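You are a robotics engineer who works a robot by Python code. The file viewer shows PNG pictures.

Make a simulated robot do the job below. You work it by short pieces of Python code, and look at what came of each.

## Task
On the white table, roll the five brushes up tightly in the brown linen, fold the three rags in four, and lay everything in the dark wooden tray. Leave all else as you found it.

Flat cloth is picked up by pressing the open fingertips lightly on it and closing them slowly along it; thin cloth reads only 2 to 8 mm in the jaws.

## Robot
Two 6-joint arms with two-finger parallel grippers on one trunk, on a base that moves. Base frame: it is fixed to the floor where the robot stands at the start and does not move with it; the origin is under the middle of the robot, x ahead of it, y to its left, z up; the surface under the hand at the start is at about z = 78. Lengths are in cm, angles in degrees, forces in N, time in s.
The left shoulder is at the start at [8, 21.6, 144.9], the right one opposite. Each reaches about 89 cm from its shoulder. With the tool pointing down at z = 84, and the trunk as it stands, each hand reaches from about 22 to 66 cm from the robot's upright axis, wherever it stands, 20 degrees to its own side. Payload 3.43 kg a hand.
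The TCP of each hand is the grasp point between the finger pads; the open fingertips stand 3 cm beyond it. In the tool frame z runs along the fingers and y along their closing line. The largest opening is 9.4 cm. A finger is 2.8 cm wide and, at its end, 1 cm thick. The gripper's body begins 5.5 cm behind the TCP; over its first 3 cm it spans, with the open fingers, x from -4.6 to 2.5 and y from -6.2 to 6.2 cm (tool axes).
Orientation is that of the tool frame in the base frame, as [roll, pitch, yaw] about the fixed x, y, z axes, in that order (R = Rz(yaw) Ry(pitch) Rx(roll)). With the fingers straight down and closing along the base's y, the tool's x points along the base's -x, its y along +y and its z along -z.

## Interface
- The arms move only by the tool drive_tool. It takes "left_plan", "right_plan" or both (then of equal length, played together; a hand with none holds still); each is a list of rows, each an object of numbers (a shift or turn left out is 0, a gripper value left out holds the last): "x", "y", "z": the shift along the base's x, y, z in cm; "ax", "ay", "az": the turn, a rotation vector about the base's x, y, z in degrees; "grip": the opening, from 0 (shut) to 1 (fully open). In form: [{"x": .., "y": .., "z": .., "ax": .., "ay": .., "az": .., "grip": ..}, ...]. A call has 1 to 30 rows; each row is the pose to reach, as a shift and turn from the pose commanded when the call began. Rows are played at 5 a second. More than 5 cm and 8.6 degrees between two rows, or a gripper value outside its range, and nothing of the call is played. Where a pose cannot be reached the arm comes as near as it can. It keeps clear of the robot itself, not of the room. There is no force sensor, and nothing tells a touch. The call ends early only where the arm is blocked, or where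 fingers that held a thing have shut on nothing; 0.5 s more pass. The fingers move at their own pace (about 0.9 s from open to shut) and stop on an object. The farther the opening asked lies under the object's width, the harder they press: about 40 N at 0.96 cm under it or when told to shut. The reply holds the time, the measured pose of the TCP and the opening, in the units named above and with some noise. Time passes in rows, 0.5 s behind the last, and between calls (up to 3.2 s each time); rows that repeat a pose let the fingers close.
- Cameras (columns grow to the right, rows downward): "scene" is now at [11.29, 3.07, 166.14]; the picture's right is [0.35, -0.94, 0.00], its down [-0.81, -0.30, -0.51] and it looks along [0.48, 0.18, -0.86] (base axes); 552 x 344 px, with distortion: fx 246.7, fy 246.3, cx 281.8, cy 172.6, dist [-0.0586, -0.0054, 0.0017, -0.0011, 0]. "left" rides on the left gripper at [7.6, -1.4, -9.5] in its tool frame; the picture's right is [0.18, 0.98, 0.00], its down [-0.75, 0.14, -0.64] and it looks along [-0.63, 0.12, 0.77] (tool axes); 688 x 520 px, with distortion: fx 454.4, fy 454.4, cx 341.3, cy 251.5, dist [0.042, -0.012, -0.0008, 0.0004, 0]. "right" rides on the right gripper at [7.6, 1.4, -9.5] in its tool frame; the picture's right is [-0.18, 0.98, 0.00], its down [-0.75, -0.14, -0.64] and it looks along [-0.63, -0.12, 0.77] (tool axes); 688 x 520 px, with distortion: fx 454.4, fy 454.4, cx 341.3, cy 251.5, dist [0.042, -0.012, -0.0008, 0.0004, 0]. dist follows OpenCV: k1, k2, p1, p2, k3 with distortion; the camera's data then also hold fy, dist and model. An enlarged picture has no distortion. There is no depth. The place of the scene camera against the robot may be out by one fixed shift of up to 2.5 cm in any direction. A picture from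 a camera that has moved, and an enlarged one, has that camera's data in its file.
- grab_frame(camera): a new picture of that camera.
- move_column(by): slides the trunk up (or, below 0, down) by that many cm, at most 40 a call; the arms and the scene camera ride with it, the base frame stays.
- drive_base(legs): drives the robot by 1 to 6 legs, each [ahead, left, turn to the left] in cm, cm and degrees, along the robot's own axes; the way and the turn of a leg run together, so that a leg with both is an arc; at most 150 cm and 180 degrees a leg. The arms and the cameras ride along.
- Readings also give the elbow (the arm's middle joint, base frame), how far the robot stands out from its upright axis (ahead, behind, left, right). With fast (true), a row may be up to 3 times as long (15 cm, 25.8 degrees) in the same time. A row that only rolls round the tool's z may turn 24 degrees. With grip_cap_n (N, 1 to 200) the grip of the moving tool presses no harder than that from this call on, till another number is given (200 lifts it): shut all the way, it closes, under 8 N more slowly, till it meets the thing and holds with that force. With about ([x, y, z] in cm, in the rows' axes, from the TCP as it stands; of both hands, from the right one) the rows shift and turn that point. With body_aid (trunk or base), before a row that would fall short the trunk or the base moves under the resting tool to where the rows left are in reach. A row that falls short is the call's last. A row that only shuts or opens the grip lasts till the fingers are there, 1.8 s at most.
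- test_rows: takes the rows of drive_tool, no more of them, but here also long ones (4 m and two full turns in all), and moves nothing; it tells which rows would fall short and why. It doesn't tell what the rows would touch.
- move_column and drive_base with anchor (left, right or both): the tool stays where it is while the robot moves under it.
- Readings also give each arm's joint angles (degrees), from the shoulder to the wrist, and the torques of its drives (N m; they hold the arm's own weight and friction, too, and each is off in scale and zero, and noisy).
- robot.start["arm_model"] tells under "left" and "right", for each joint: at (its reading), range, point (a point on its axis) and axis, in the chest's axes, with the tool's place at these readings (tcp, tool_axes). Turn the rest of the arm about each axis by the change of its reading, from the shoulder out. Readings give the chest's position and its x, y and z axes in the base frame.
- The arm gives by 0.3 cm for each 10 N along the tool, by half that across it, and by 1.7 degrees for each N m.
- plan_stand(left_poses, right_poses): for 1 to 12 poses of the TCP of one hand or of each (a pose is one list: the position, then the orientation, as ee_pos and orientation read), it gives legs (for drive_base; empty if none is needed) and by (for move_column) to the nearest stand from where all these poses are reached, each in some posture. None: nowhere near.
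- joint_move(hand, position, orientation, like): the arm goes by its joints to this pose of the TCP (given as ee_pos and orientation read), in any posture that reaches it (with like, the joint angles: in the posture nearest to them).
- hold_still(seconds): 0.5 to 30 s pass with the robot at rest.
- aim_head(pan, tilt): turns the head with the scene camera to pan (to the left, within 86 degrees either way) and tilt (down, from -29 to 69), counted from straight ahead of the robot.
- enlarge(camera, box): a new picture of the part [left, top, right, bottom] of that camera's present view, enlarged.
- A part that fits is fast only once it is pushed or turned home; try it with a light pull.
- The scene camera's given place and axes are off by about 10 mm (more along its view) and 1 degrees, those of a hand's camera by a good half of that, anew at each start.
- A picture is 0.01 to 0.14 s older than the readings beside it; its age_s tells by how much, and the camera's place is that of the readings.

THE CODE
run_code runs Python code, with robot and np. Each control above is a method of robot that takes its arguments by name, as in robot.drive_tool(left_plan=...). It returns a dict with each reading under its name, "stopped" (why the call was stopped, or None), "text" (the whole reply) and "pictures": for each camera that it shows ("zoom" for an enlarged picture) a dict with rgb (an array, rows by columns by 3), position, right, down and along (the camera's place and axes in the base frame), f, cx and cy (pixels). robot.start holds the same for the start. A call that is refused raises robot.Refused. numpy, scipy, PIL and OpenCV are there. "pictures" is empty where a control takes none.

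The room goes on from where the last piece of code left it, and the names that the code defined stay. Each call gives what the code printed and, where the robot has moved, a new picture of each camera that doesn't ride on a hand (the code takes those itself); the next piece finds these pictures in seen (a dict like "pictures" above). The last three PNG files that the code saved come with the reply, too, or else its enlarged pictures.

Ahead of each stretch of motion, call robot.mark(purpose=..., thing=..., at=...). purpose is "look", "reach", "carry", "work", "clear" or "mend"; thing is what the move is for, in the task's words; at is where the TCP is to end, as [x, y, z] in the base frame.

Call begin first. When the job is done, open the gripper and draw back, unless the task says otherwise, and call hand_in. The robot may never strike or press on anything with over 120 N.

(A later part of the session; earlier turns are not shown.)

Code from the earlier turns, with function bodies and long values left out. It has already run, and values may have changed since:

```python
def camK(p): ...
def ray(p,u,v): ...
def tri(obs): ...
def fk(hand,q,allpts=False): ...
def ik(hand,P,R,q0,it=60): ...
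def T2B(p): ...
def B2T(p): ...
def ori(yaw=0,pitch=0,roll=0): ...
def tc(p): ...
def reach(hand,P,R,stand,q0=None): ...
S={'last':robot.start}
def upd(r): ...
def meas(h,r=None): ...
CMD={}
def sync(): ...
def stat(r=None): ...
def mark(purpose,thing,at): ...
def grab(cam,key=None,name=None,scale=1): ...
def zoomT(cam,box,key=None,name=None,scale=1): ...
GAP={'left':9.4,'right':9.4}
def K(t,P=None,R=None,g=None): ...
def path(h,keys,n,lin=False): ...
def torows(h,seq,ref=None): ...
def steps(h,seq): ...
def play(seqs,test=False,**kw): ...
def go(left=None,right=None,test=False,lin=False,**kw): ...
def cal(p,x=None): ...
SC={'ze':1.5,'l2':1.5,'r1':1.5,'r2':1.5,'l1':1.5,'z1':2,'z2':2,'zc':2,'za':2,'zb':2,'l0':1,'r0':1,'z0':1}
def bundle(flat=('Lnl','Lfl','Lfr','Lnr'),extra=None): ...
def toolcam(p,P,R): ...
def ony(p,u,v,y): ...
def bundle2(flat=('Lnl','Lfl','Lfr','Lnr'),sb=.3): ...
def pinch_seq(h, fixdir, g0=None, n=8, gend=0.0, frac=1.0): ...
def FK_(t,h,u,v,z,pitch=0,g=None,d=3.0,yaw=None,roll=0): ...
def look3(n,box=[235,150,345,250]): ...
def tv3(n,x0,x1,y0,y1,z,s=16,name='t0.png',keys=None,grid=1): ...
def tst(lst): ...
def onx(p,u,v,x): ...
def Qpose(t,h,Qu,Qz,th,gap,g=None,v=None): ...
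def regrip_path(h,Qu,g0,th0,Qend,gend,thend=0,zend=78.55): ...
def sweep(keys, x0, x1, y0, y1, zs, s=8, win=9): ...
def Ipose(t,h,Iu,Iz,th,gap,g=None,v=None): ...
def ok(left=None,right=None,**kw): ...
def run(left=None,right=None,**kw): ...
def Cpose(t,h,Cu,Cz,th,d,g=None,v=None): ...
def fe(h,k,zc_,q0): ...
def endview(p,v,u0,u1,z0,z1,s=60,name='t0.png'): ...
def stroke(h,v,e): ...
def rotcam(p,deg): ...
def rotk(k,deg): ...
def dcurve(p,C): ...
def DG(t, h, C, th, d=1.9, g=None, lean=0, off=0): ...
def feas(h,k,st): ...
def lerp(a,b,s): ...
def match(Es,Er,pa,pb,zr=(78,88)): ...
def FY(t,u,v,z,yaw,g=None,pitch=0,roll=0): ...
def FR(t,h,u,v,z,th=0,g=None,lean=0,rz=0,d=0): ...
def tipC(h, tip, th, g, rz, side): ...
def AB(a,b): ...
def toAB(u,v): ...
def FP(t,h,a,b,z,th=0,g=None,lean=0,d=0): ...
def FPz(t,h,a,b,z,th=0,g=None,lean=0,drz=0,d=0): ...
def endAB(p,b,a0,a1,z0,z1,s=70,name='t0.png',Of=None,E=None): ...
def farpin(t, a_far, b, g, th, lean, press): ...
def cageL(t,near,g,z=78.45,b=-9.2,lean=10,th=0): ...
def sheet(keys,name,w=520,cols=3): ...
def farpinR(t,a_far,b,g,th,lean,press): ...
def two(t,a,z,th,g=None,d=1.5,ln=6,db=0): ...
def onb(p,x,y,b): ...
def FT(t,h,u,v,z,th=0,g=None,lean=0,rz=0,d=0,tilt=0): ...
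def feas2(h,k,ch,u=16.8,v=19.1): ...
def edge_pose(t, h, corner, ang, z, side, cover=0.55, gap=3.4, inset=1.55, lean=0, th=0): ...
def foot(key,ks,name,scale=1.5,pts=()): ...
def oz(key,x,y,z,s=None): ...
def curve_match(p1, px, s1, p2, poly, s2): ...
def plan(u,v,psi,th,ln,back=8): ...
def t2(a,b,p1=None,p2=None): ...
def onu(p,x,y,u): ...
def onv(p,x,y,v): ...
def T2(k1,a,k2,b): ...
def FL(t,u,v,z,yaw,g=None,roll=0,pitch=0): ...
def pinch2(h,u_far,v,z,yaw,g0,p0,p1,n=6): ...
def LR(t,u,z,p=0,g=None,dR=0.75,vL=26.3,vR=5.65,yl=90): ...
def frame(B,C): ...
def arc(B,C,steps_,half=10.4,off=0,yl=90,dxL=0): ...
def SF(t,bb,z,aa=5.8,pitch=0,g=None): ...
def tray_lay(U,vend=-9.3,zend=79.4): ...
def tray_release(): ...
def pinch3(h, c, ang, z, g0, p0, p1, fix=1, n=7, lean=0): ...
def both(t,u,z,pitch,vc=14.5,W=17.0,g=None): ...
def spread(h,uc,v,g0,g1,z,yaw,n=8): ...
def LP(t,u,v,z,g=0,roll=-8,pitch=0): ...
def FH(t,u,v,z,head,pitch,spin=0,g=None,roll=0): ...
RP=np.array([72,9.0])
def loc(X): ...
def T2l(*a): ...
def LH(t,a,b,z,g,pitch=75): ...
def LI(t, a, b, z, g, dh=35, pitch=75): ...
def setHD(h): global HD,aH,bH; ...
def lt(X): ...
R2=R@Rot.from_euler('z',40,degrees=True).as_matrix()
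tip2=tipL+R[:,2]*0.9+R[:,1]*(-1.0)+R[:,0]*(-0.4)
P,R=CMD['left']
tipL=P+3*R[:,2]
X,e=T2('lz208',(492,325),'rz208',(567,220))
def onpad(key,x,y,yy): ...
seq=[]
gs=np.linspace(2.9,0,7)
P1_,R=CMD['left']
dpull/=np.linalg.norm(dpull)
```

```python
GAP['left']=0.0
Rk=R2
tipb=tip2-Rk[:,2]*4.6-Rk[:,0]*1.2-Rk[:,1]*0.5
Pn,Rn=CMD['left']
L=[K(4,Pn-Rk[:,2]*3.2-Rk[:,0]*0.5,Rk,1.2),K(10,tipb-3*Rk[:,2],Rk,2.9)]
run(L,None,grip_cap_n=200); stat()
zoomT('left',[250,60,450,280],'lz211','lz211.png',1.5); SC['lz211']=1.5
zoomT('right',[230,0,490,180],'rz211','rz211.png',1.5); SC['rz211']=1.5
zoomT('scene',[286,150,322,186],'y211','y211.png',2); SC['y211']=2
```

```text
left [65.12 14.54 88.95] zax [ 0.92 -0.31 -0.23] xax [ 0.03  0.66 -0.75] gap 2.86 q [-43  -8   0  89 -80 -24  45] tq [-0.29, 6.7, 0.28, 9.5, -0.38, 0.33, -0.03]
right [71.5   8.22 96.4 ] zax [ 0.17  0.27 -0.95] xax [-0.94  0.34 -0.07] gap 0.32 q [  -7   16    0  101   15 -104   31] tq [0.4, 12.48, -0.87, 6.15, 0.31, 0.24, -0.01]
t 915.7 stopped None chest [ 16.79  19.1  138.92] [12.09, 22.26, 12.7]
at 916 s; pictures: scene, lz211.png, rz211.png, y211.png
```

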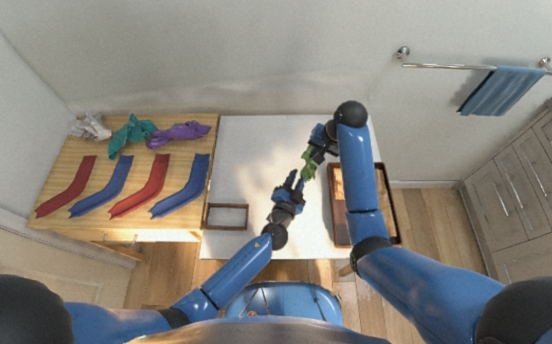

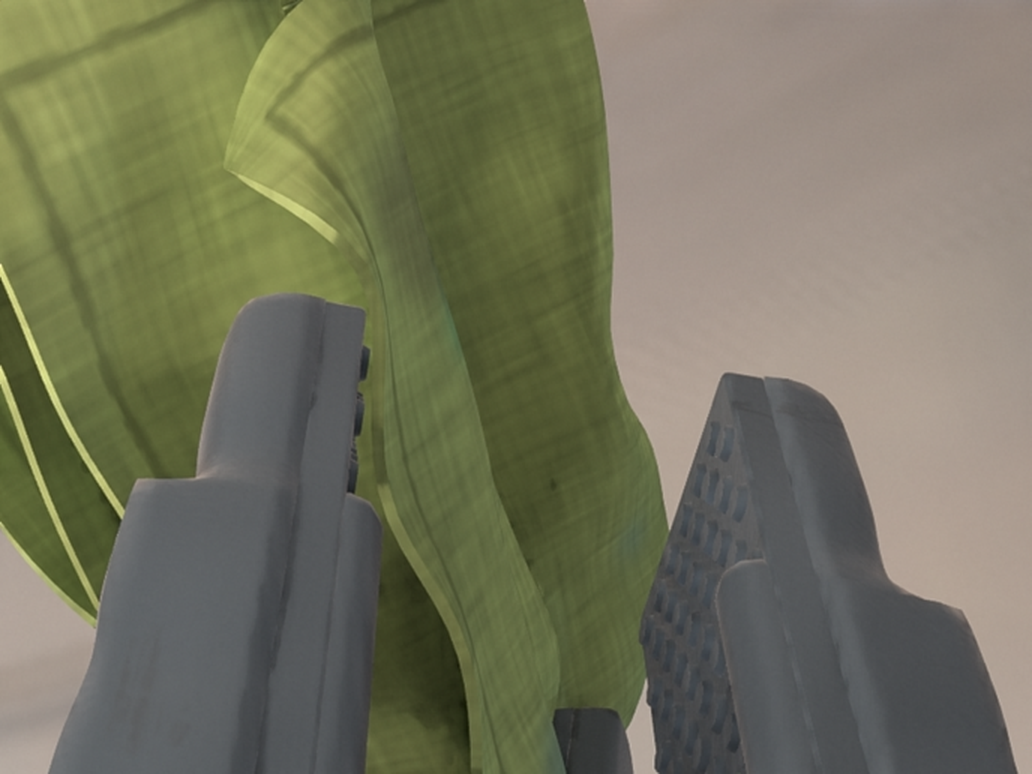

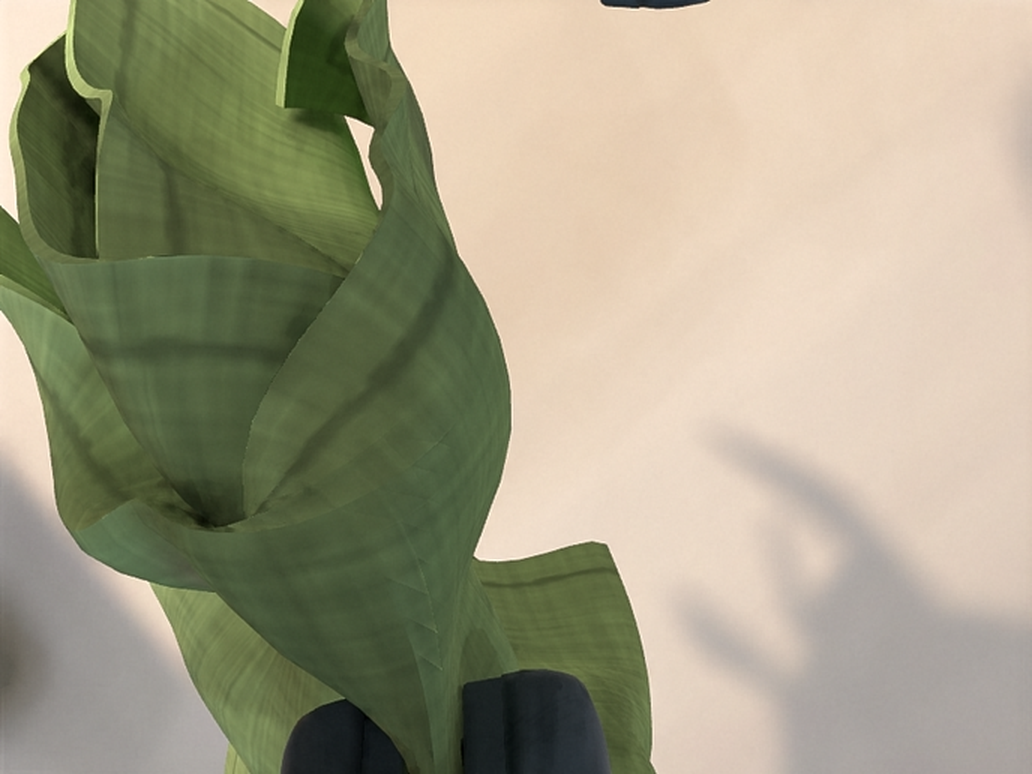

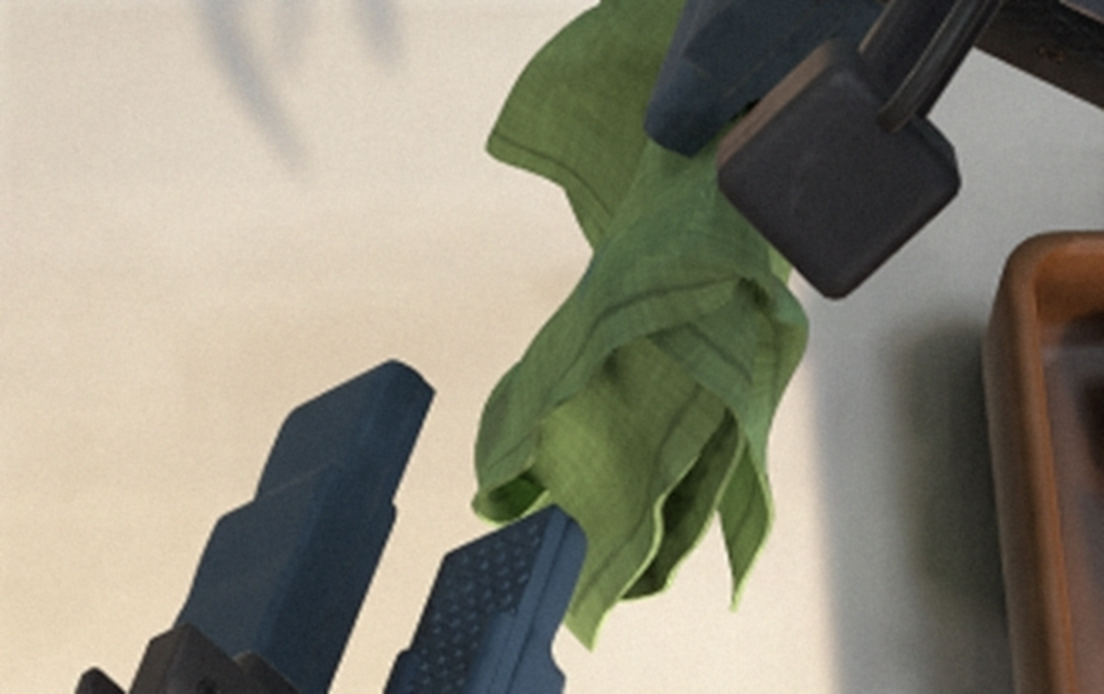

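```python
print('tip',T2l('lz211',(226,165),'rz211',(283,105)),T2l('lz211',(226,165),'y211',(548,493)))
curl=[(548,493),(530,512),(500,524),(480,517),(473,503),(490,487),(520,474),(535,458),(540,425),(570,395),(610,352)]
for px in [(280,205),(335,240),(365,270),(375,330),(380,400),(385,490),(430,590),(465,680)]:
    X,e,qq=curve_match(cal('lz211'),px,1.5,cal('y211'),curl,2); print('hem',px,loc(X),e,qq.round())
grab('left','l211','l211.png',1.5); SC['l211']=1.5
```

```text
tip (array([-3.41,  1.41, 85.02]), [0.03, 0.03]) (array([-3.6 ,  1.45, 85.01]), [0.01, 0.01])
hem (280, 205) [-4.69  2.01 85.44] 0.0 [502. 523.]
hem (335, 240) [-4.92  2.35 85.88] 0.0 [481. 517.]
hem (365, 270) [-4.95  2.46 86.21] 0.0 [475. 507.]
hem (375, 330) [-5.24  2.36 86.65] 0.0 [477. 511.]
hem (380, 400) [-5.58  2.2  87.13] 0.0 [482. 518.]
hem (385, 490) [-5.92  1.94 87.77] 0.0 [492. 521.]
hem (430, 590) [-6.36  1.98 88.6 ] 0.0 [485. 519.]
hem (465, 680) [-6.73  1.97 89.32] 0.0 [481. 517.]
at 916 s; pictures: l211.png
```

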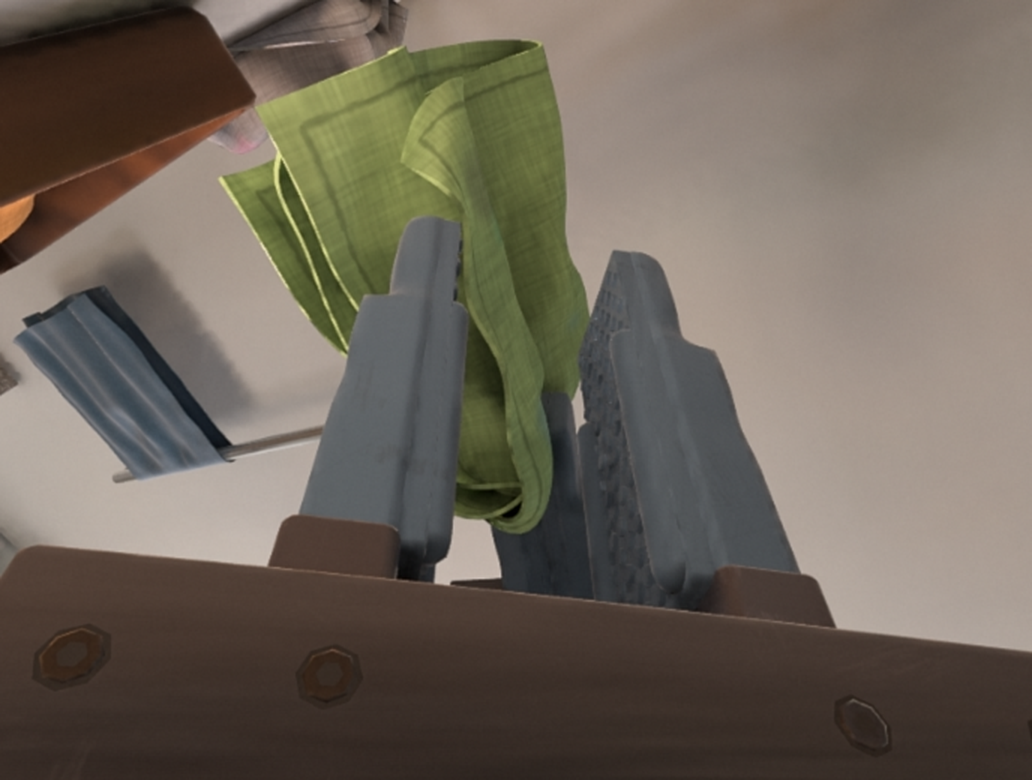

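```python
U=55.3
L=[FH(5,61,19,88,-20,62,spin=-45,g=2),FH(11,59.5,27,88.5,-12,35,spin=-62,g=1),FY(18,60,36,89,-90,g=0,pitch=8)]
print(ok(L,None))
Rr=[K(5),FH(11,63,13,92,-8,6,roll=15),FH(16,U+1,16,89.8,0,4,roll=15),FY(20,U,12.5,87.3,0,roll=22),FY(25,U,6,84.7,0,roll=33)]
print(ok(L,Rr))
```

```text
True
True
at 916 s; pictures: scene
```

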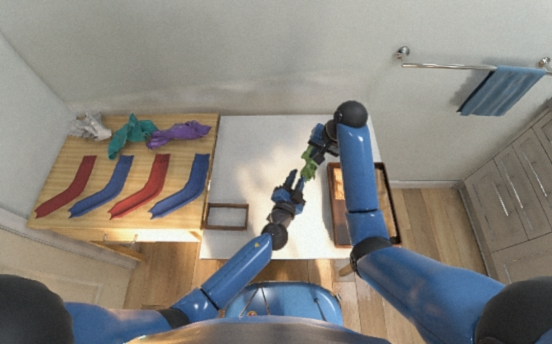

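```python
mark('carry','green rag',FL(0,U,-10.4,79.4,0,roll=40)['P'])
run(L,Rr); stat()
look3(212,[280,180,365,245])
```

```text
left [59.46 36.09 92.47] zax [ 0.15 -0.03 -0.99] xax [-0.    1.   -0.03] gap 0.0 q [  -7   -4    0  119    1 -106  -82] tq [-0.3, 7.07, 0.22, 8.05, 0.02, 0.26, 0.05]
right [55.24  4.34 87.24] zax [ 0.    0.55 -0.84] xax [-1.  0.  0.] gap 0.32 q [   8   -8    0  108   34 -103   -1] tq [0.73, 5.66, -0.86, 5.92, 0.82, -0.13, -0.03]
t 921.1 stopped None chest [ 16.78  19.11 138.92] [12.09, 22.26, 12.7]
at 921 s; pictures: scene, l212.png, r212.png, z212.png
```

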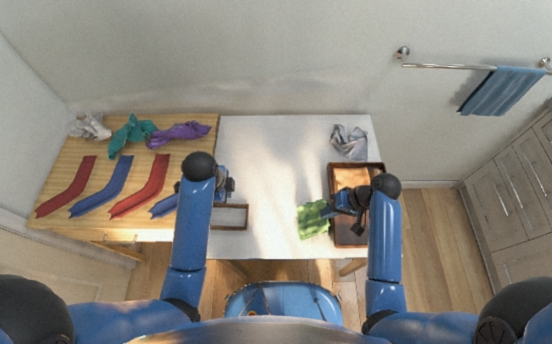

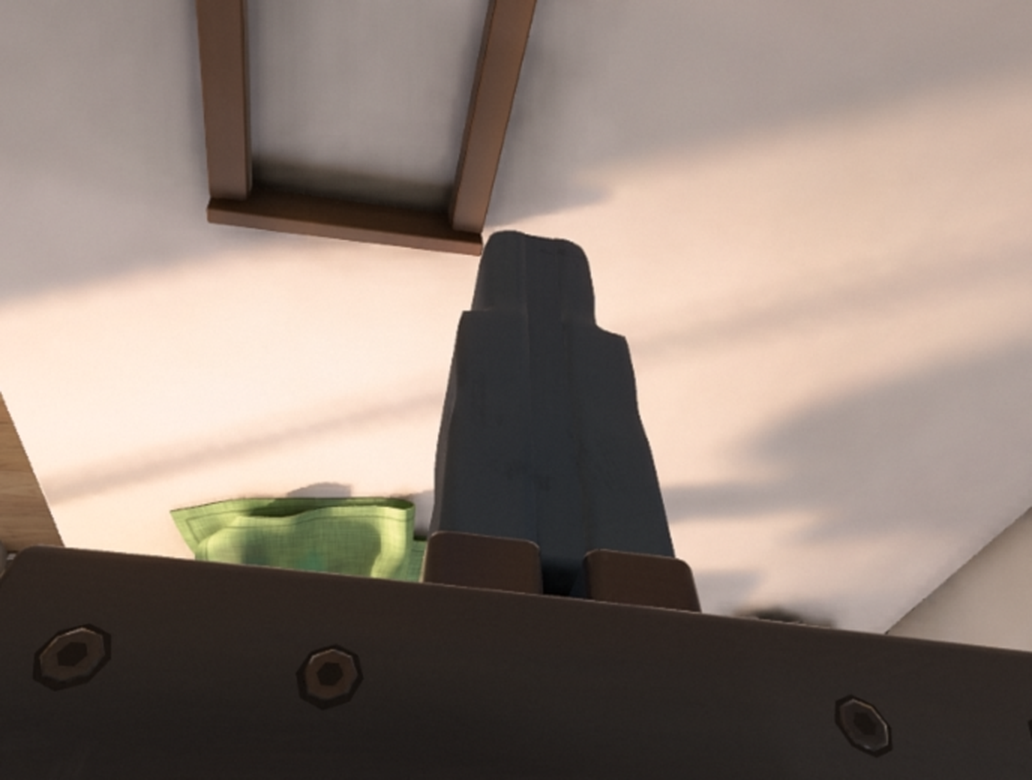

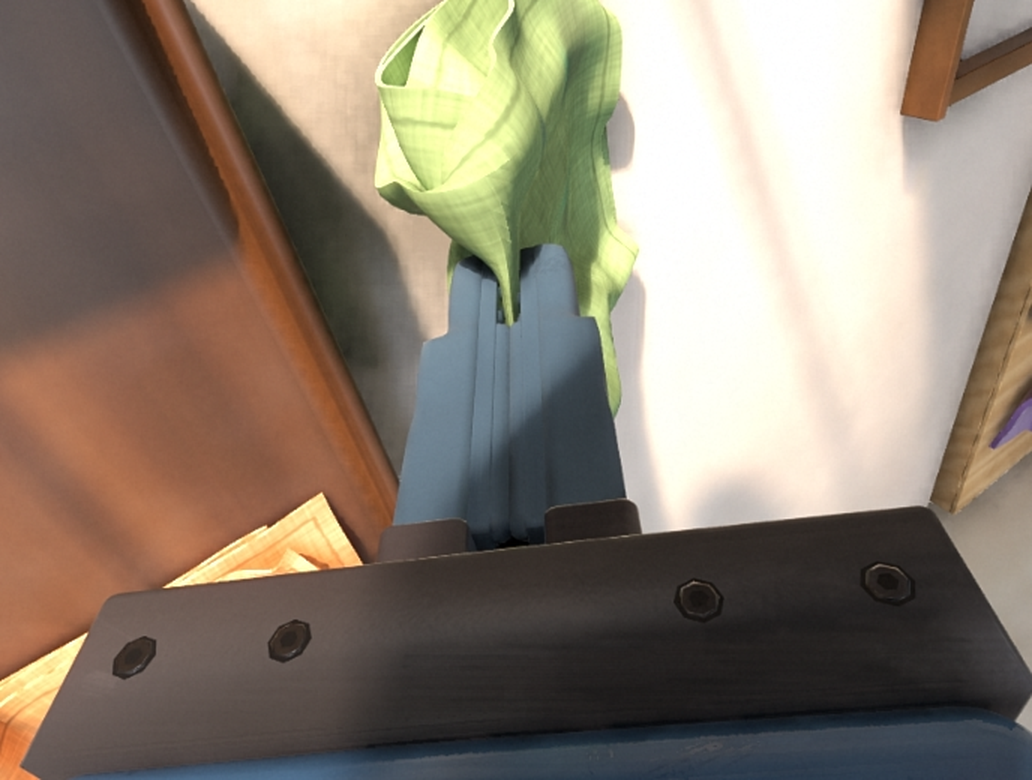

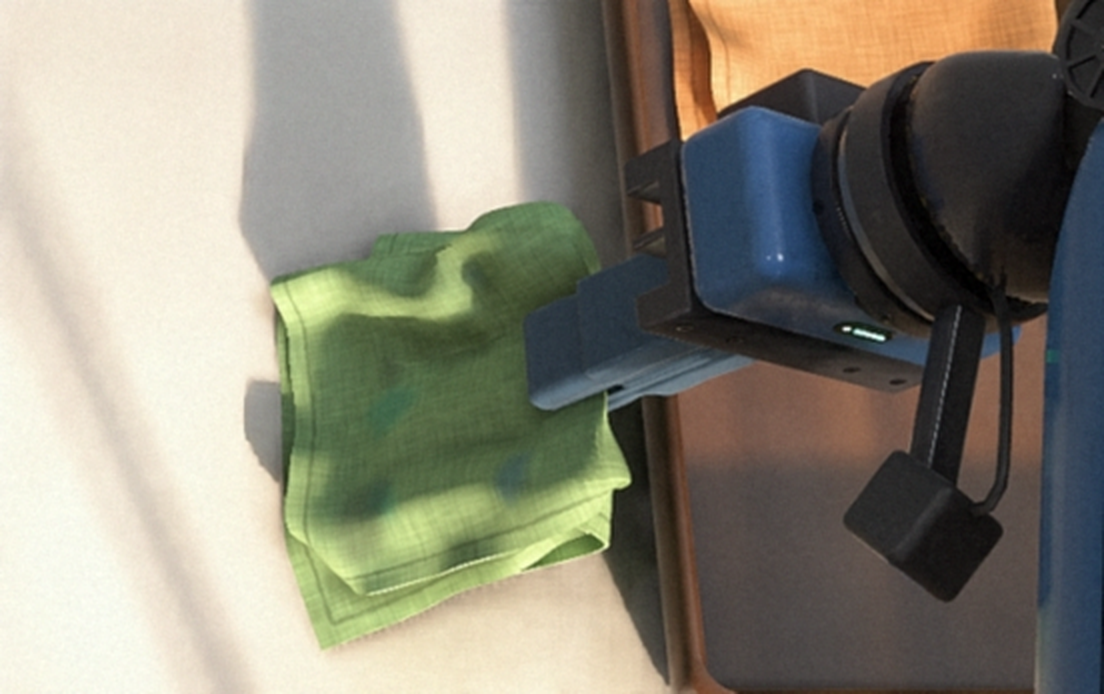

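```python
Rr=[FY(5,U,0.5,83.8,0,roll=38),FY(9,U,-4,82.6,0,roll=42),FY(13,U,-8,81.3,0,roll=42),FL(17,U,-10.8,79.5,0,roll=42)]
run(None,Rr); stat()
grab('right','r213','r213.png',1.5); SC['r213']=1.5
zoomT('scene',[325,192,385,247],'y213','y213.png',2); SC['y213']=2
```

```text
left [59.46 36.09 92.47] zax [ 0.15 -0.03 -0.99] xax [-0.    1.   -0.03] gap 0.0 q [  -7   -4    0  119    1 -106  -82] tq [-0.34, 7.39, 0.2, 8.18, 0.07, 0.24, 0.02]
right [ 55.27 -12.82  82.51] zax [ 0.    0.67 -0.74] xax [-1.  0. -0.] gap 0.32 q [  38    6    0   81   34 -112  -32] tq [0.85, 8.94, -0.83, 5.28, 0.64, -0.5, -0.02]
t 924.9 stopped None chest [ 16.78  19.11 138.92] [12.09, 22.26, 12.7]
at 927 s; pictures: scene, r213.png, y213.png
```

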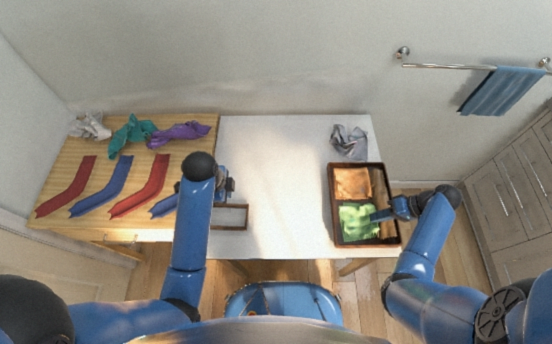

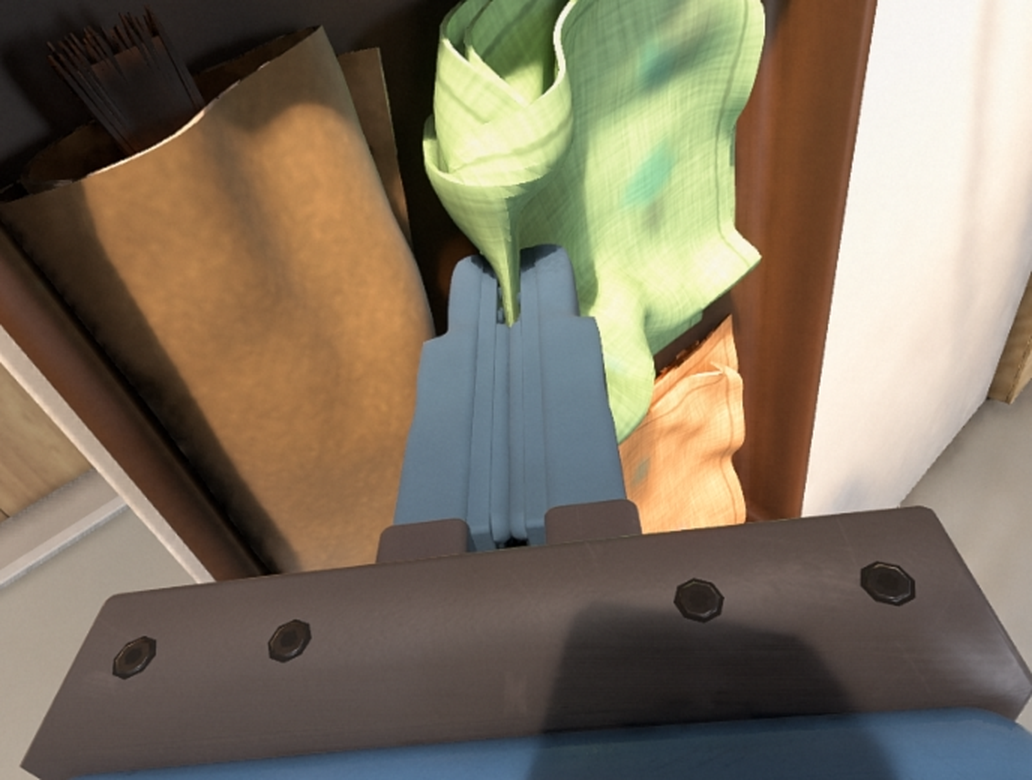

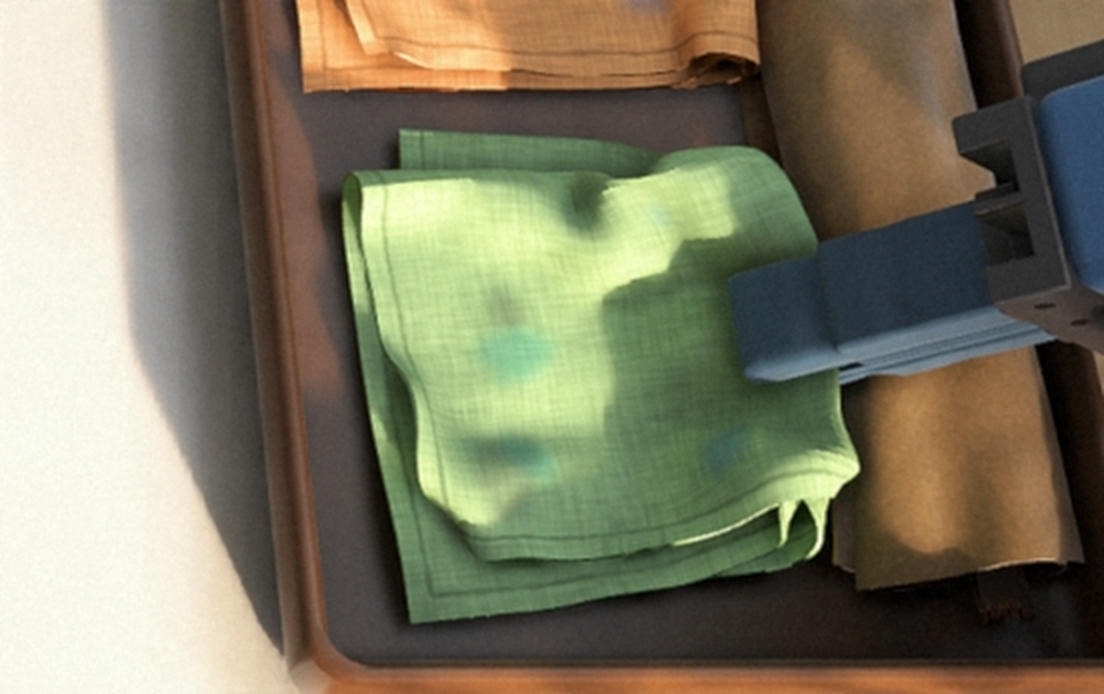

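```python
ks=tray_release()
mark('clear','green rag',ks[-1]['P'])
run(None,ks,lin=True); stat()
grab('right','r214','r214.png',1.5); SC['r214']=1.5
zoomT('scene',[320,150,405,250],'z214','z214.png',2); SC['z214']=2
zoomT('scene',[322,118,378,168],'y214','y214.png',2); SC['y214']=2
```

```text
right hand would fall short: row 7, 8, 9, 10, 11, 12, 13 (row 7: joint 5 at its end (1 is at the shoulder); short by 0.4 cm and 0.0 degrees; the last pose is in reach with the trunk moved by 10.0 cm; with body_aid the robot looks for a place from which the rows are in reach)
Traceback (most recent call last):
  File "code369", line 4, in <module>
    run(None,ks,lin=True); stat()
    ~~~^^^^^^^^^^^^^^^^^^
  File "code58", line 17, in run
    if not ok(left,right,**kw): raise Exception('plan refused')
                                ^^^^^^^^^^^^^^^^^^^^^^^^^^^^^^^
Exception: plan refused
at 928 s; pictures: scene
```

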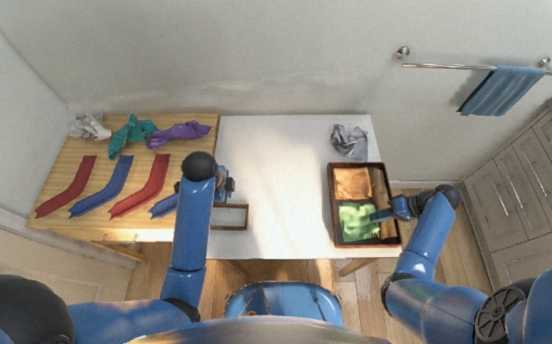

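```python
P,R=CMD['right']; tip=P+3*R[:,2]; y=R[:,1]; up=y if y[2]>0 else -y
t1=tip+up*0.9-R[:,2]*3.6
ks=[K(4,P+up*0.9,R,2.1),FY(9,t1[0],t1[1],t1[2],0,roll=39,pitch=4,g=2.1),FY(14,57,-13,88.5,0,roll=24,pitch=9,g=2.8)]
GAP['right']=0.32
run(None,ks,lin=True); stat()
grab('right','r214','r214.png',1.5); SC['r214']=1.5
zoomT('scene',[320,150,405,250],'z214','z214.png',2); SC['z214']=2
zoomT('scene',[322,118,378,168],'y214','y214.png',2); SC['y214']=2
```

```text
left [59.46 36.1  92.47] zax [ 0.15 -0.03 -0.99] xax [-0.    1.   -0.03] gap 0.0 q [  -7   -4    0  119    1 -106  -82] tq [-0.56, 7.09, 0.09, 8.3, 0.06, 0.24, 0.01]
right [ 56.6  -14.16  91.31] zax [ 0.14  0.41 -0.9 ] xax [-0.99  0.   -0.15] gap 2.65 q [  35    0    0  109   27 -114  -26] tq [0.13, 8.03, -0.78, 5.96, 0.4, -0.04, 0.04]
t 935.1 stopped None chest [ 16.78  19.12 138.92] [12.09, 22.26, 12.7]
at 935 s; pictures: scene, r214.png, z214.png, y214.png
```

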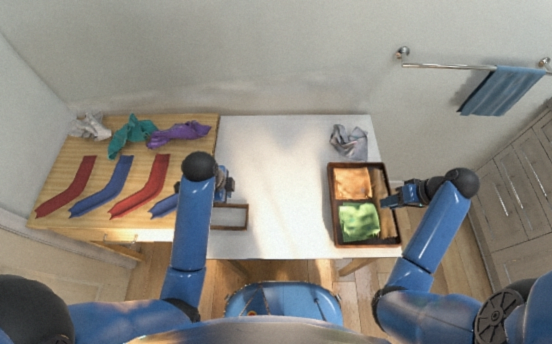

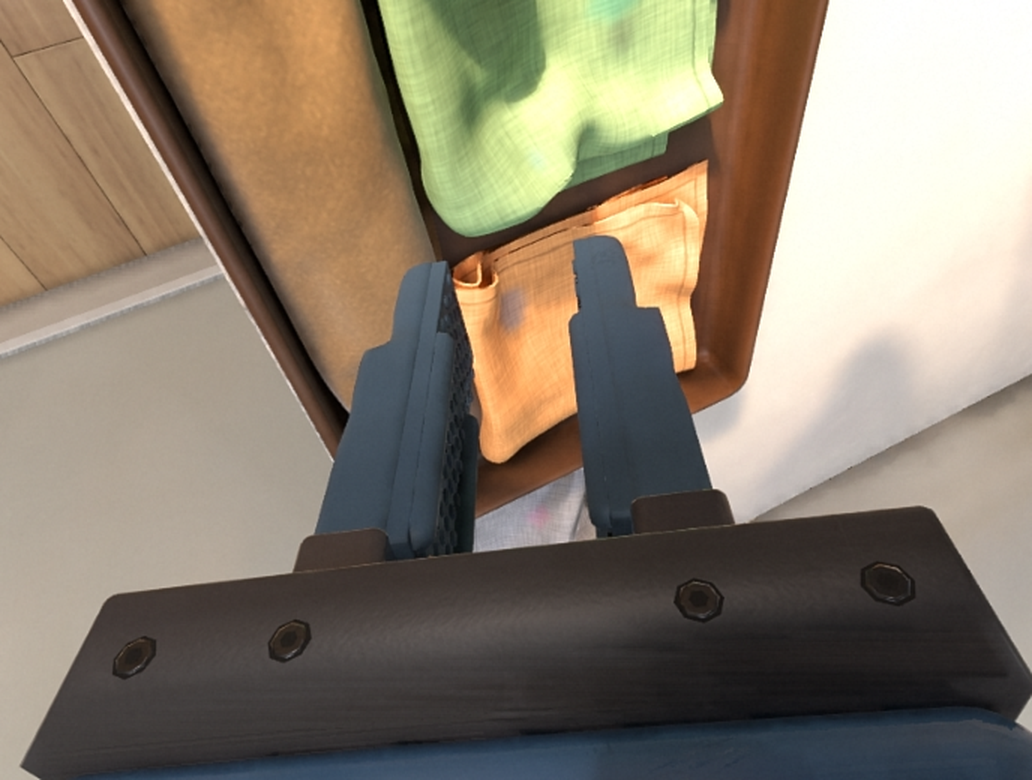

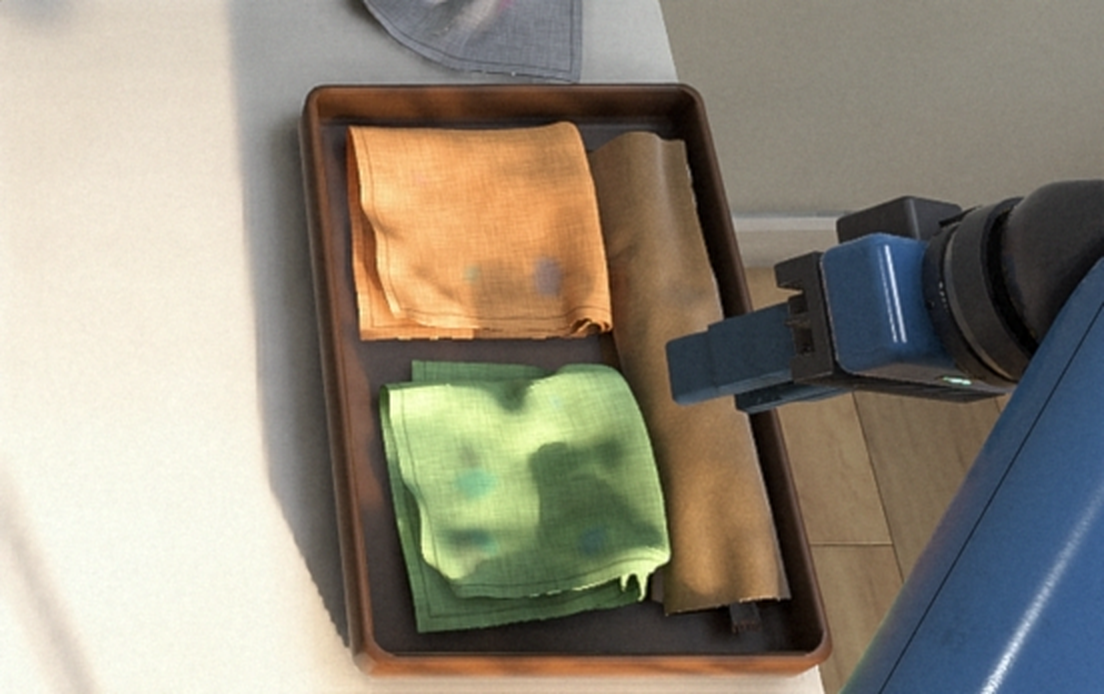

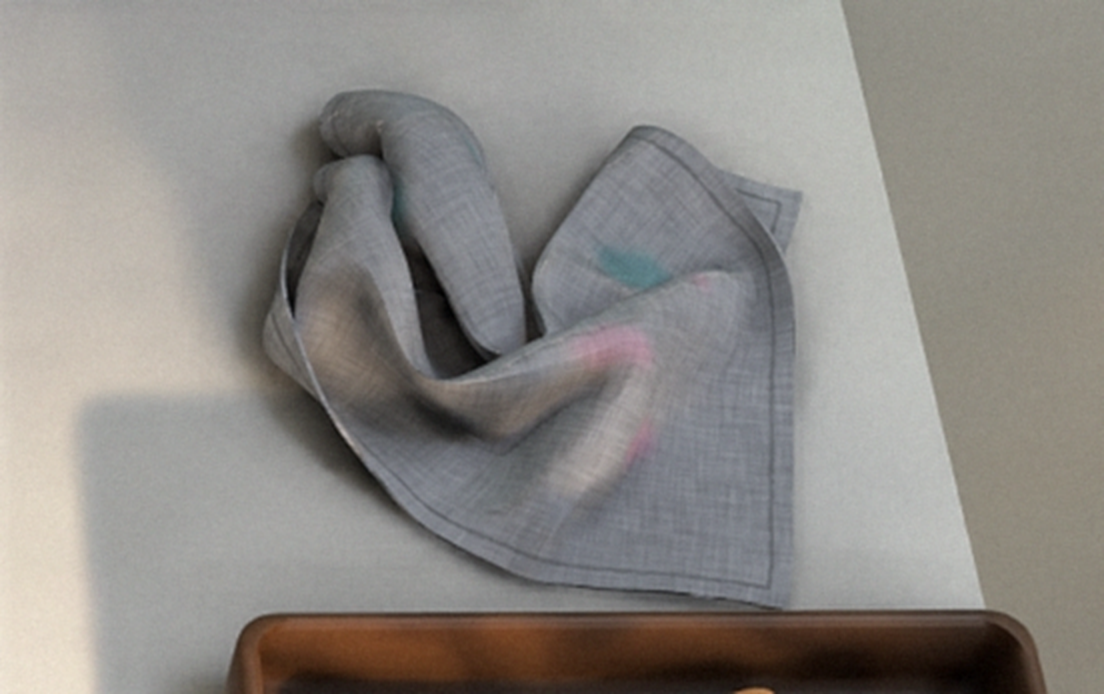

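```python
edge=[(535,378),(560,367),(600,365),(620,378),(640,420),(655,470),(665,520),(670,560)]
for px in [(568,178),(530,215),(490,235),(455,228),(428,200),(415,140),(395,60),(380,5)]:
    X,e,qq=curve_match(cal('r214'),px,1.5,cal('z214'),edge,2); print(px,X,e,qq.round())
print('top far',T2('r214',(722,100),'z214',(385,385)),'bot far',T2('r214',(667,152),'z214',(412,361)))
print('orange fold',T2('r214',(497,462),'z214',(570,122)),T2('r214',(497,283),'z214',(600,320)))
for n,px,z in [('A',(790,608),78.2),('B',(802,192),78.2),('AB',(793,400),78.3),('e1',(640,592),78.2),('e2',(520,575),78.2),('e3',(400,505),78.5),('e4',(325,400),79),('far',(370,92),79),('left',(263,335),79)]: print(n,oz('y214',*px,z))
```

```text
(568, 178) [ 56.03 -10.34  86.21] 0.0 [638. 416.]
(530, 215) [60.43 -9.39 81.22] 0.0 [569. 367.]
(490, 235) [ 60.55 -10.94  81.24] 0.04 [600. 365.]
(455, 228) [ 61.34 -11.55  79.14] 0.0 [597. 365.]
(428, 200) [ 63.12 -11.11  74.08] 0.0 [554. 370.]
(415, 140) [ 56.66 -12.64  80.84] 0.01 [647. 442.]
(395, 60) [ 54.26 -12.7   81.03] 0.01 [659. 488.]
(380, 5) [ 52.9  -12.72  80.98] 0.01 [664. 516.]
top far (array([59.93, -0.46, 79.77]), [0.1, 0.1]) bot far (array([61.68, -2.22, 78.95]), [0.02, 0.02])
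orange fold (array([ 75.23, -12.23,  79.85]), [0.05, 0.05]) (array([ 62.67, -11.14,  81.51]), [0.15, 0.15])
A [ 78.79 -13.95  78.2 ]
B [ 93.52 -16.79  78.2 ]
AB [ 85.82 -15.19  78.3 ]
e1 [79.33 -9.82 78.2 ]
e2 [79.91 -6.51 78.2 ]
e3 [82.08 -3.31 78.5 ]
e4 [85.38 -1.42 79.  ]
far [96.8  -3.95 79.  ]
left [87.7   0.16 79.  ]
at 935 s; pictures: none, as the robot has not moved
```

```python
kA=edge_pose(0,'left',(78.8,-13.95),80,78.02,-1,cover=0.55,gap=2.6)
for (bu,bv,ch) in [(19,-6,132),(19,-4,130),(20,-6,130),(20,-3,128)]:
    out=[feas2('left',kA,ch,u=bu,v=bv)]
    for Bu,Bv in [(92,-15),(88,-13),(85,-11)]:
        out.append(feas2('right',edge_pose(0,'right',(Bu,Bv),60,78.02,+1,gap=2.6),ch,u=bu,v=bv)[1])
    out.append(feas2('right',FY(0,66,17,78.02,0),ch,u=bu,v=bv))
    out.append(feas2('right',FY(0,66,7,78.02,90),ch,u=bu,v=bv)[1])
    out.append(feas2('right',FY(0,60,7,101,90,pitch=45),ch,u=bu,v=bv))
    out.append(feas2('left',FY(0,60,28,101,-90,pitch=45),ch,u=bu,v=bv))
    print(bu,bv,ch,out)
print(S['last']['text'])
```

```text
19 -6 132 [(array([-28,  50,   0,  28,   0, -78,  18]), np.float64(0.0)), np.float64(4.05), np.float64(1.44), np.float64(0.01), (array([-49,  45,   0,  39,   0, -83,  49]), np.float64(0.0)), np.float64(0.0), (array([ -65,   15,    0,  119,  -42, -106,  -48]), np.float64(0.0)), (array([  37,  -10,    0,  147,   26, -100, -113]), np.float64(2.17))]
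19 -4 130 [(array([-29,  52,   0,  28,   0, -80,  19]), np.float64(0.0)), np.float64(3.2), np.float64(0.22), np.float64(0.0), (array([-47,  40,   0,  52,   0, -91,  47]), np.float64(0.0)), np.float64(0.0), (array([ -63,   15,    0,  124,  -42, -109,  -52]), np.float64(0.0)), (array([  32,   -9,    0,  147,   23, -104, -108]), np.float64(4.96))]
20 -6 130 [(array([-28,  45,   0,  42,   0, -87,  18]), np.float64(0.0)), np.float64(2.73), np.float64(0.01), np.float64(0.0), (array([-50,  42,   0,  48,   0, -90,  50]), np.float64(0.01)), np.float64(0.0), (array([ -66,   17,    0,  122,  -43, -110,  -50]), np.float64(0.0)), (array([  39,   -8,    0,  147,   27, -105, -112]), np.float64(4.44))]
20 -3 128 [(array([-30,  48,   0,  39,   0, -87,  20]), np.float64(0.0)), np.float64(1.48), np.float64(0.01), np.float64(0.0), (array([-48,  36,   0,  61,   0, -98,  48]), np.float64(0.0)), np.float64(0.0), (array([ -64,   16,    0,  128,  -44, -113,  -55]), np.float64(0.0)), (array([  32,   -8,    0,  147,   23, -109, -106]), np.float64(7.87))]
clock: 935.1
left_ee_pos: [50.24, 48.11, 92.47]
left_orientation: [171.1, 2.0, 102.6]
left_finger_gap: 0.0
left_joint angles: [-7.1, -3.5, 0.0, 118.8, 0.8, -106.2, -82.3]
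left_joint torques: [-0.56, 7.09, 0.09, 8.3, 0.06, 0.24, 0.01]
left_elbow: [16.8, 45.2, 102.5]
right_ee_pos: [58.32, -1.57, 91.31]
right_orientation: [155.8, 8.9, -167.7]
right_finger_gap: 2.65
right_joint angles: [34.9, 0.5, 0.0, 108.9, 27.2, -114.2, -26.2]
right_joint torques: [0.13, 8.03, -0.78, 5.96, 0.4, -0.04, 0.04]
right_elbow: [28.5, 1.5, 102.7]
right joints allow a turn about the tool's z of: [190.0, -140.0]
trunk travel left (down, up): [-72.1, 11.9]
robot x, y, heading: [12.09, 22.26, 12.7]
stands out: [47.0, 41.0, 38.0, 48.0]
chest position: [12.24, 22.3, 138.92]
chest axes: [[0.976, 0.2176, -0.0001], [-0.2176, 0.976, -0.0001], [0.0, 0.0001, 1.0]]
head pan, tilt: [-0.1, 60.0]
at 935 s; pictures: none, as the robot has not moved
```

```python
mark('reach','grey rag',kA['P'])
r=upd(robot.drive_base(legs=[[2.0,-25.1,0]])); print(r['stopped'])
r=upd(robot.move_column(by=-7)); sync(); stat()
```

```text
stopped in leg 1: the robot was blocked (the scanner: something stands in the base's way); the commanded pose is now the measured one
left [61.04 16.64 85.51] zax [ 0.15 -0.03 -0.99] xax [-0.    1.   -0.03] gap 0.0 q [  -7   -3    0  119    1 -106  -82] tq [-0.53, 7.07, 0.17, 7.73, 0.05, 0.36, -0.04]
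right [ 58.11 -33.62  84.35] zax [ 0.14  0.41 -0.9 ] xax [-0.99  0.   -0.15] gap 2.65 q [  35    1    0  109   27 -114  -26] tq [0.38, 7.15, -0.92, 5.71, 0.39, -0.01, -0.02]
t 942.5 stopped None chest [ 18.31  -0.29 131.92] [17.95, 3.68, 12.5]
at 943 s; pictures: scene
```

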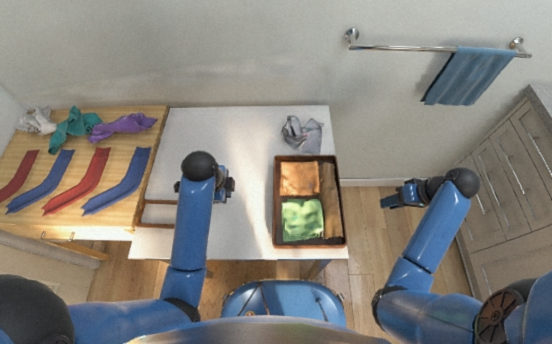

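```python
bu,bv=18.31,-0.29
for ch in [128,125,122]:
    out=[feas2('left',kA,ch,u=bu,v=bv),feas2('left',edge_pose(0,'left',(78.8,-13.95),80,84,-1,cover=0.55,gap=2.6),ch,u=bu,v=bv)[1],feas2('left',FY(0,70,-3,90,-30,pitch=10),ch,u=bu,v=bv)]
    for Bu,Bv in [(88,-13),(85,-11)]:
        out.append(feas2('right',edge_pose(0,'right',(Bu,Bv),60,78.02,+1,gap=2.6),ch,u=bu,v=bv))
    print(ch,out)
zoomT('scene',[275,108,331,160],'y215','y215.png',2); SC['y215']=2
zoomT('scene',[270,245,360,300],None,'b215.png',1.5)
```

```text
128 [(array([-32,  56,   0,  25,   0, -80,  22]), np.float64(0.78)), np.float64(0.0), (array([ -31,   25,    0,  102,   -6, -115,   -2]), np.float64(1.78)), (array([ -10,   54,    0,   29,    0,  -82, -140]), np.float64(0.0)), (array([ -13,   44,    0,   47,    0,  -91, -137]), np.float64(0.0))]
125 [(array([-32,  59,   0,  23,   0, -82,  22]), np.float64(0.0)), np.float64(0.0), (array([ -31,   28,    0,  104,   -6, -115,   -2]), np.float64(4.18)), (array([ -10,   51,    0,   39,    0,  -90, -140]), np.float64(0.0)), (array([ -13,   44,    0,   53,    0,  -97, -137]), np.float64(0.0))]
122 [(array([-32,  56,   0,  35,   0, -91,  22]), np.float64(0.0)), np.float64(0.0), (array([ -32,   31,    0,  106,   -7, -115,   -3]), np.float64(6.64)), (array([ -10,   51,    0,   45,    0,  -96, -140]), np.float64(0.0)), (array([ -13,   44,    0,   58,    0, -102, -137]), np.float64(0.0))]
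at 943 s; pictures: y215.png, b215.png
```

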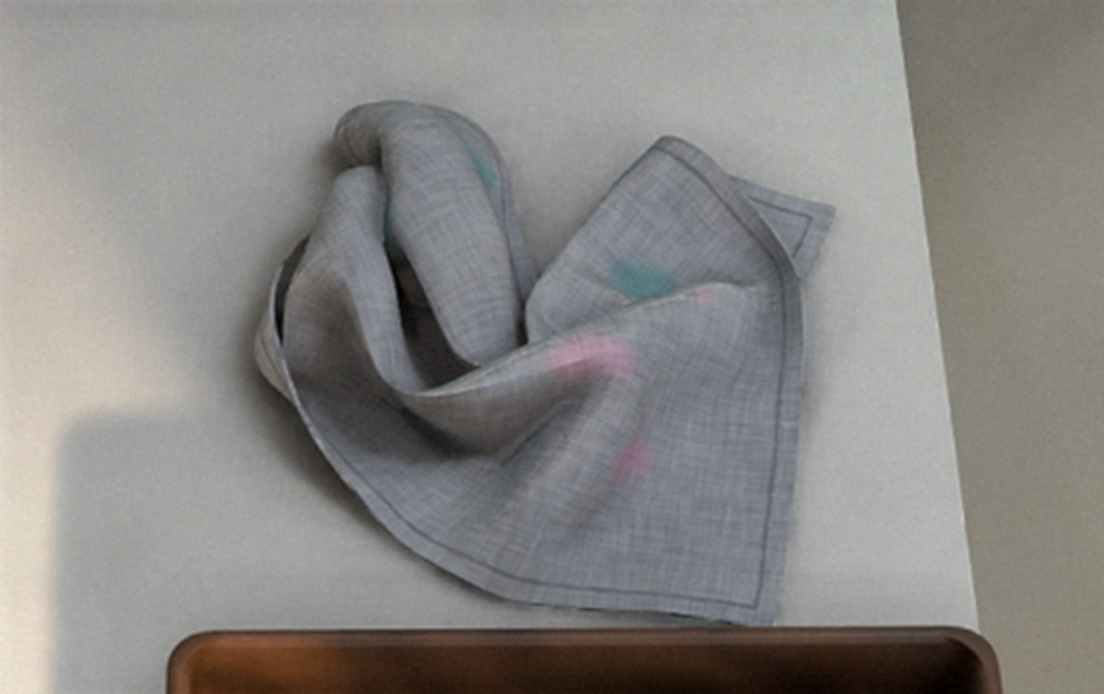

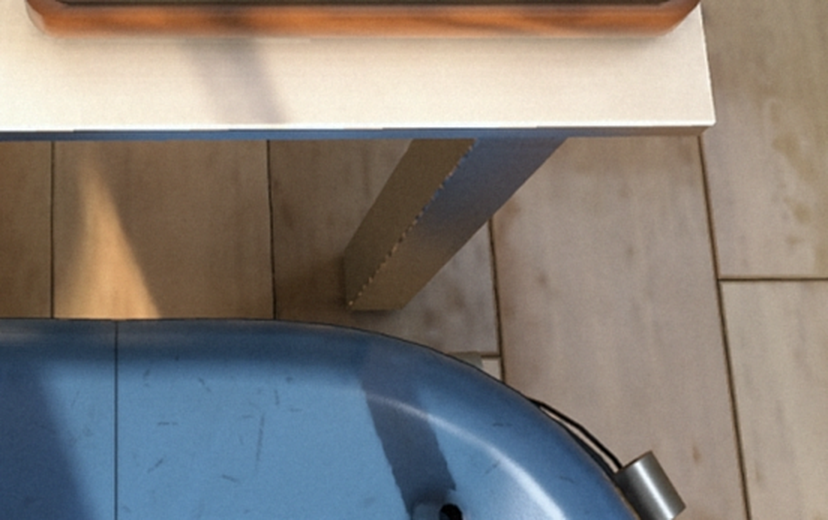

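```python
print('A',oz('y215',776,625,78.2),'AB',oz('y215',797,450,78.2),oz('y215',803,330,78.4),'AD',oz('y215',640,612,78.2),'B',oz('y215',836,205,78.2))
kU=edge_pose(16,'left',(78.8,-13.95),80,92.5,-1,cover=0.55,gap=2.6)
L=[FY(7,68,5,90,-55,pitch=10,g=1.5),kU]
Rr=[FY(9,66,-30,92,70,pitch=18,roll=8,g=2.6),FY(19,76,-28,97,150,pitch=18,g=2.6)]
print(feas2('left',kU,131.9,u=bu,v=bv),feas2('right',Rr[-1],131.9,u=bu,v=bv))
GAP['right']=2.65
print(ok(L,Rr))
```

```text
A [ 78.94 -13.98  78.2 ] AB [ 84.76 -15.01  78.2 ] [ 88.81 -15.47  78.4 ] AD [ 79.38 -10.33  78.2 ] B [ 93.56 -16.83  78.2 ]
(array([-32,  56,   0,  44,   0, -99,  22]), np.float64(0.0)) (array([   8,   23,    0,  111,    3, -115, -157]), np.float64(0.58))
left hand would fall short: row 8, 9 (row 8: joint 5 at its end (1 is at the shoulder); short by 2.4 cm and 5.0 degrees; another posture of the arm reaches the last pose; with body_aid the robot looks for a place from which the rows are in reach)
right hand would fall short: row 6, 7, 8, 10, 11, 12, 13, 14, 15, 16, 17, 18, 19 (row 6: joint 5 at its end (1 is at the shoulder); short by 0.8 cm and 3.0 degrees; the last pose is in reach with the trunk moved by 5.0 cm; with body_aid the robot looks for a place from which the rows are in reach)
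False
at 943 s; pictures: scene
```

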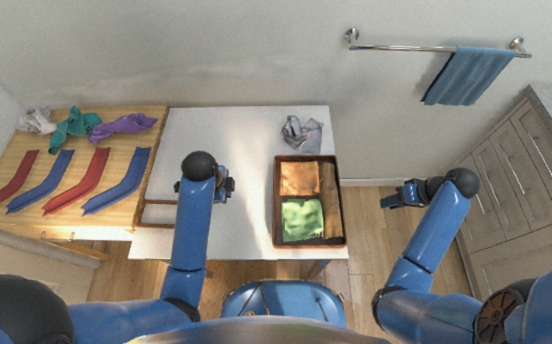

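```python
L=[FY(7,69,5,87.5,-55,pitch=14,g=1.5),FY(11,76,-5,90.5,-28,pitch=9,g=2.4),dict(kU,t=16)]
Rr=[FY(9,67,-30,89,65,pitch=24,roll=8,g=2.6),FY(19,78,-27,95,135,pitch=24,g=2.6)]
run(L,Rr)
r=upd(robot.move_column(by=-8)); sync(); stat()
grab('left','l216','l216.png',1.5); SC['l216']=1.5
grab('right','r216','r216.png',1.5); SC['r216']=1.5
```

```text
left [ 80.61 -12.41  87.51] zax [-0.  0. -1.] xax [-0.99  0.17  0.  ] gap 2.67 q [-32  56   0  44   0 -99  22] tq [-0.45, 21.37, 0.43, 8.01, 0.03, 0.12, -0.03]
right [ 76.72 -26.98  89.78] zax [ 0.41 -0.   -0.91] xax [ 0.65 -0.71  0.29] gap 2.65 q [   7   20    0  110    3 -106 -141] tq [0.68, 12.73, -0.9, 5.74, 0.02, 0.57, -0.02]
t 948.4 stopped None chest [ 18.29  -0.29 123.91] [17.95, 3.68, 12.5]
at 948 s; pictures: scene, l216.png, r216.png
```

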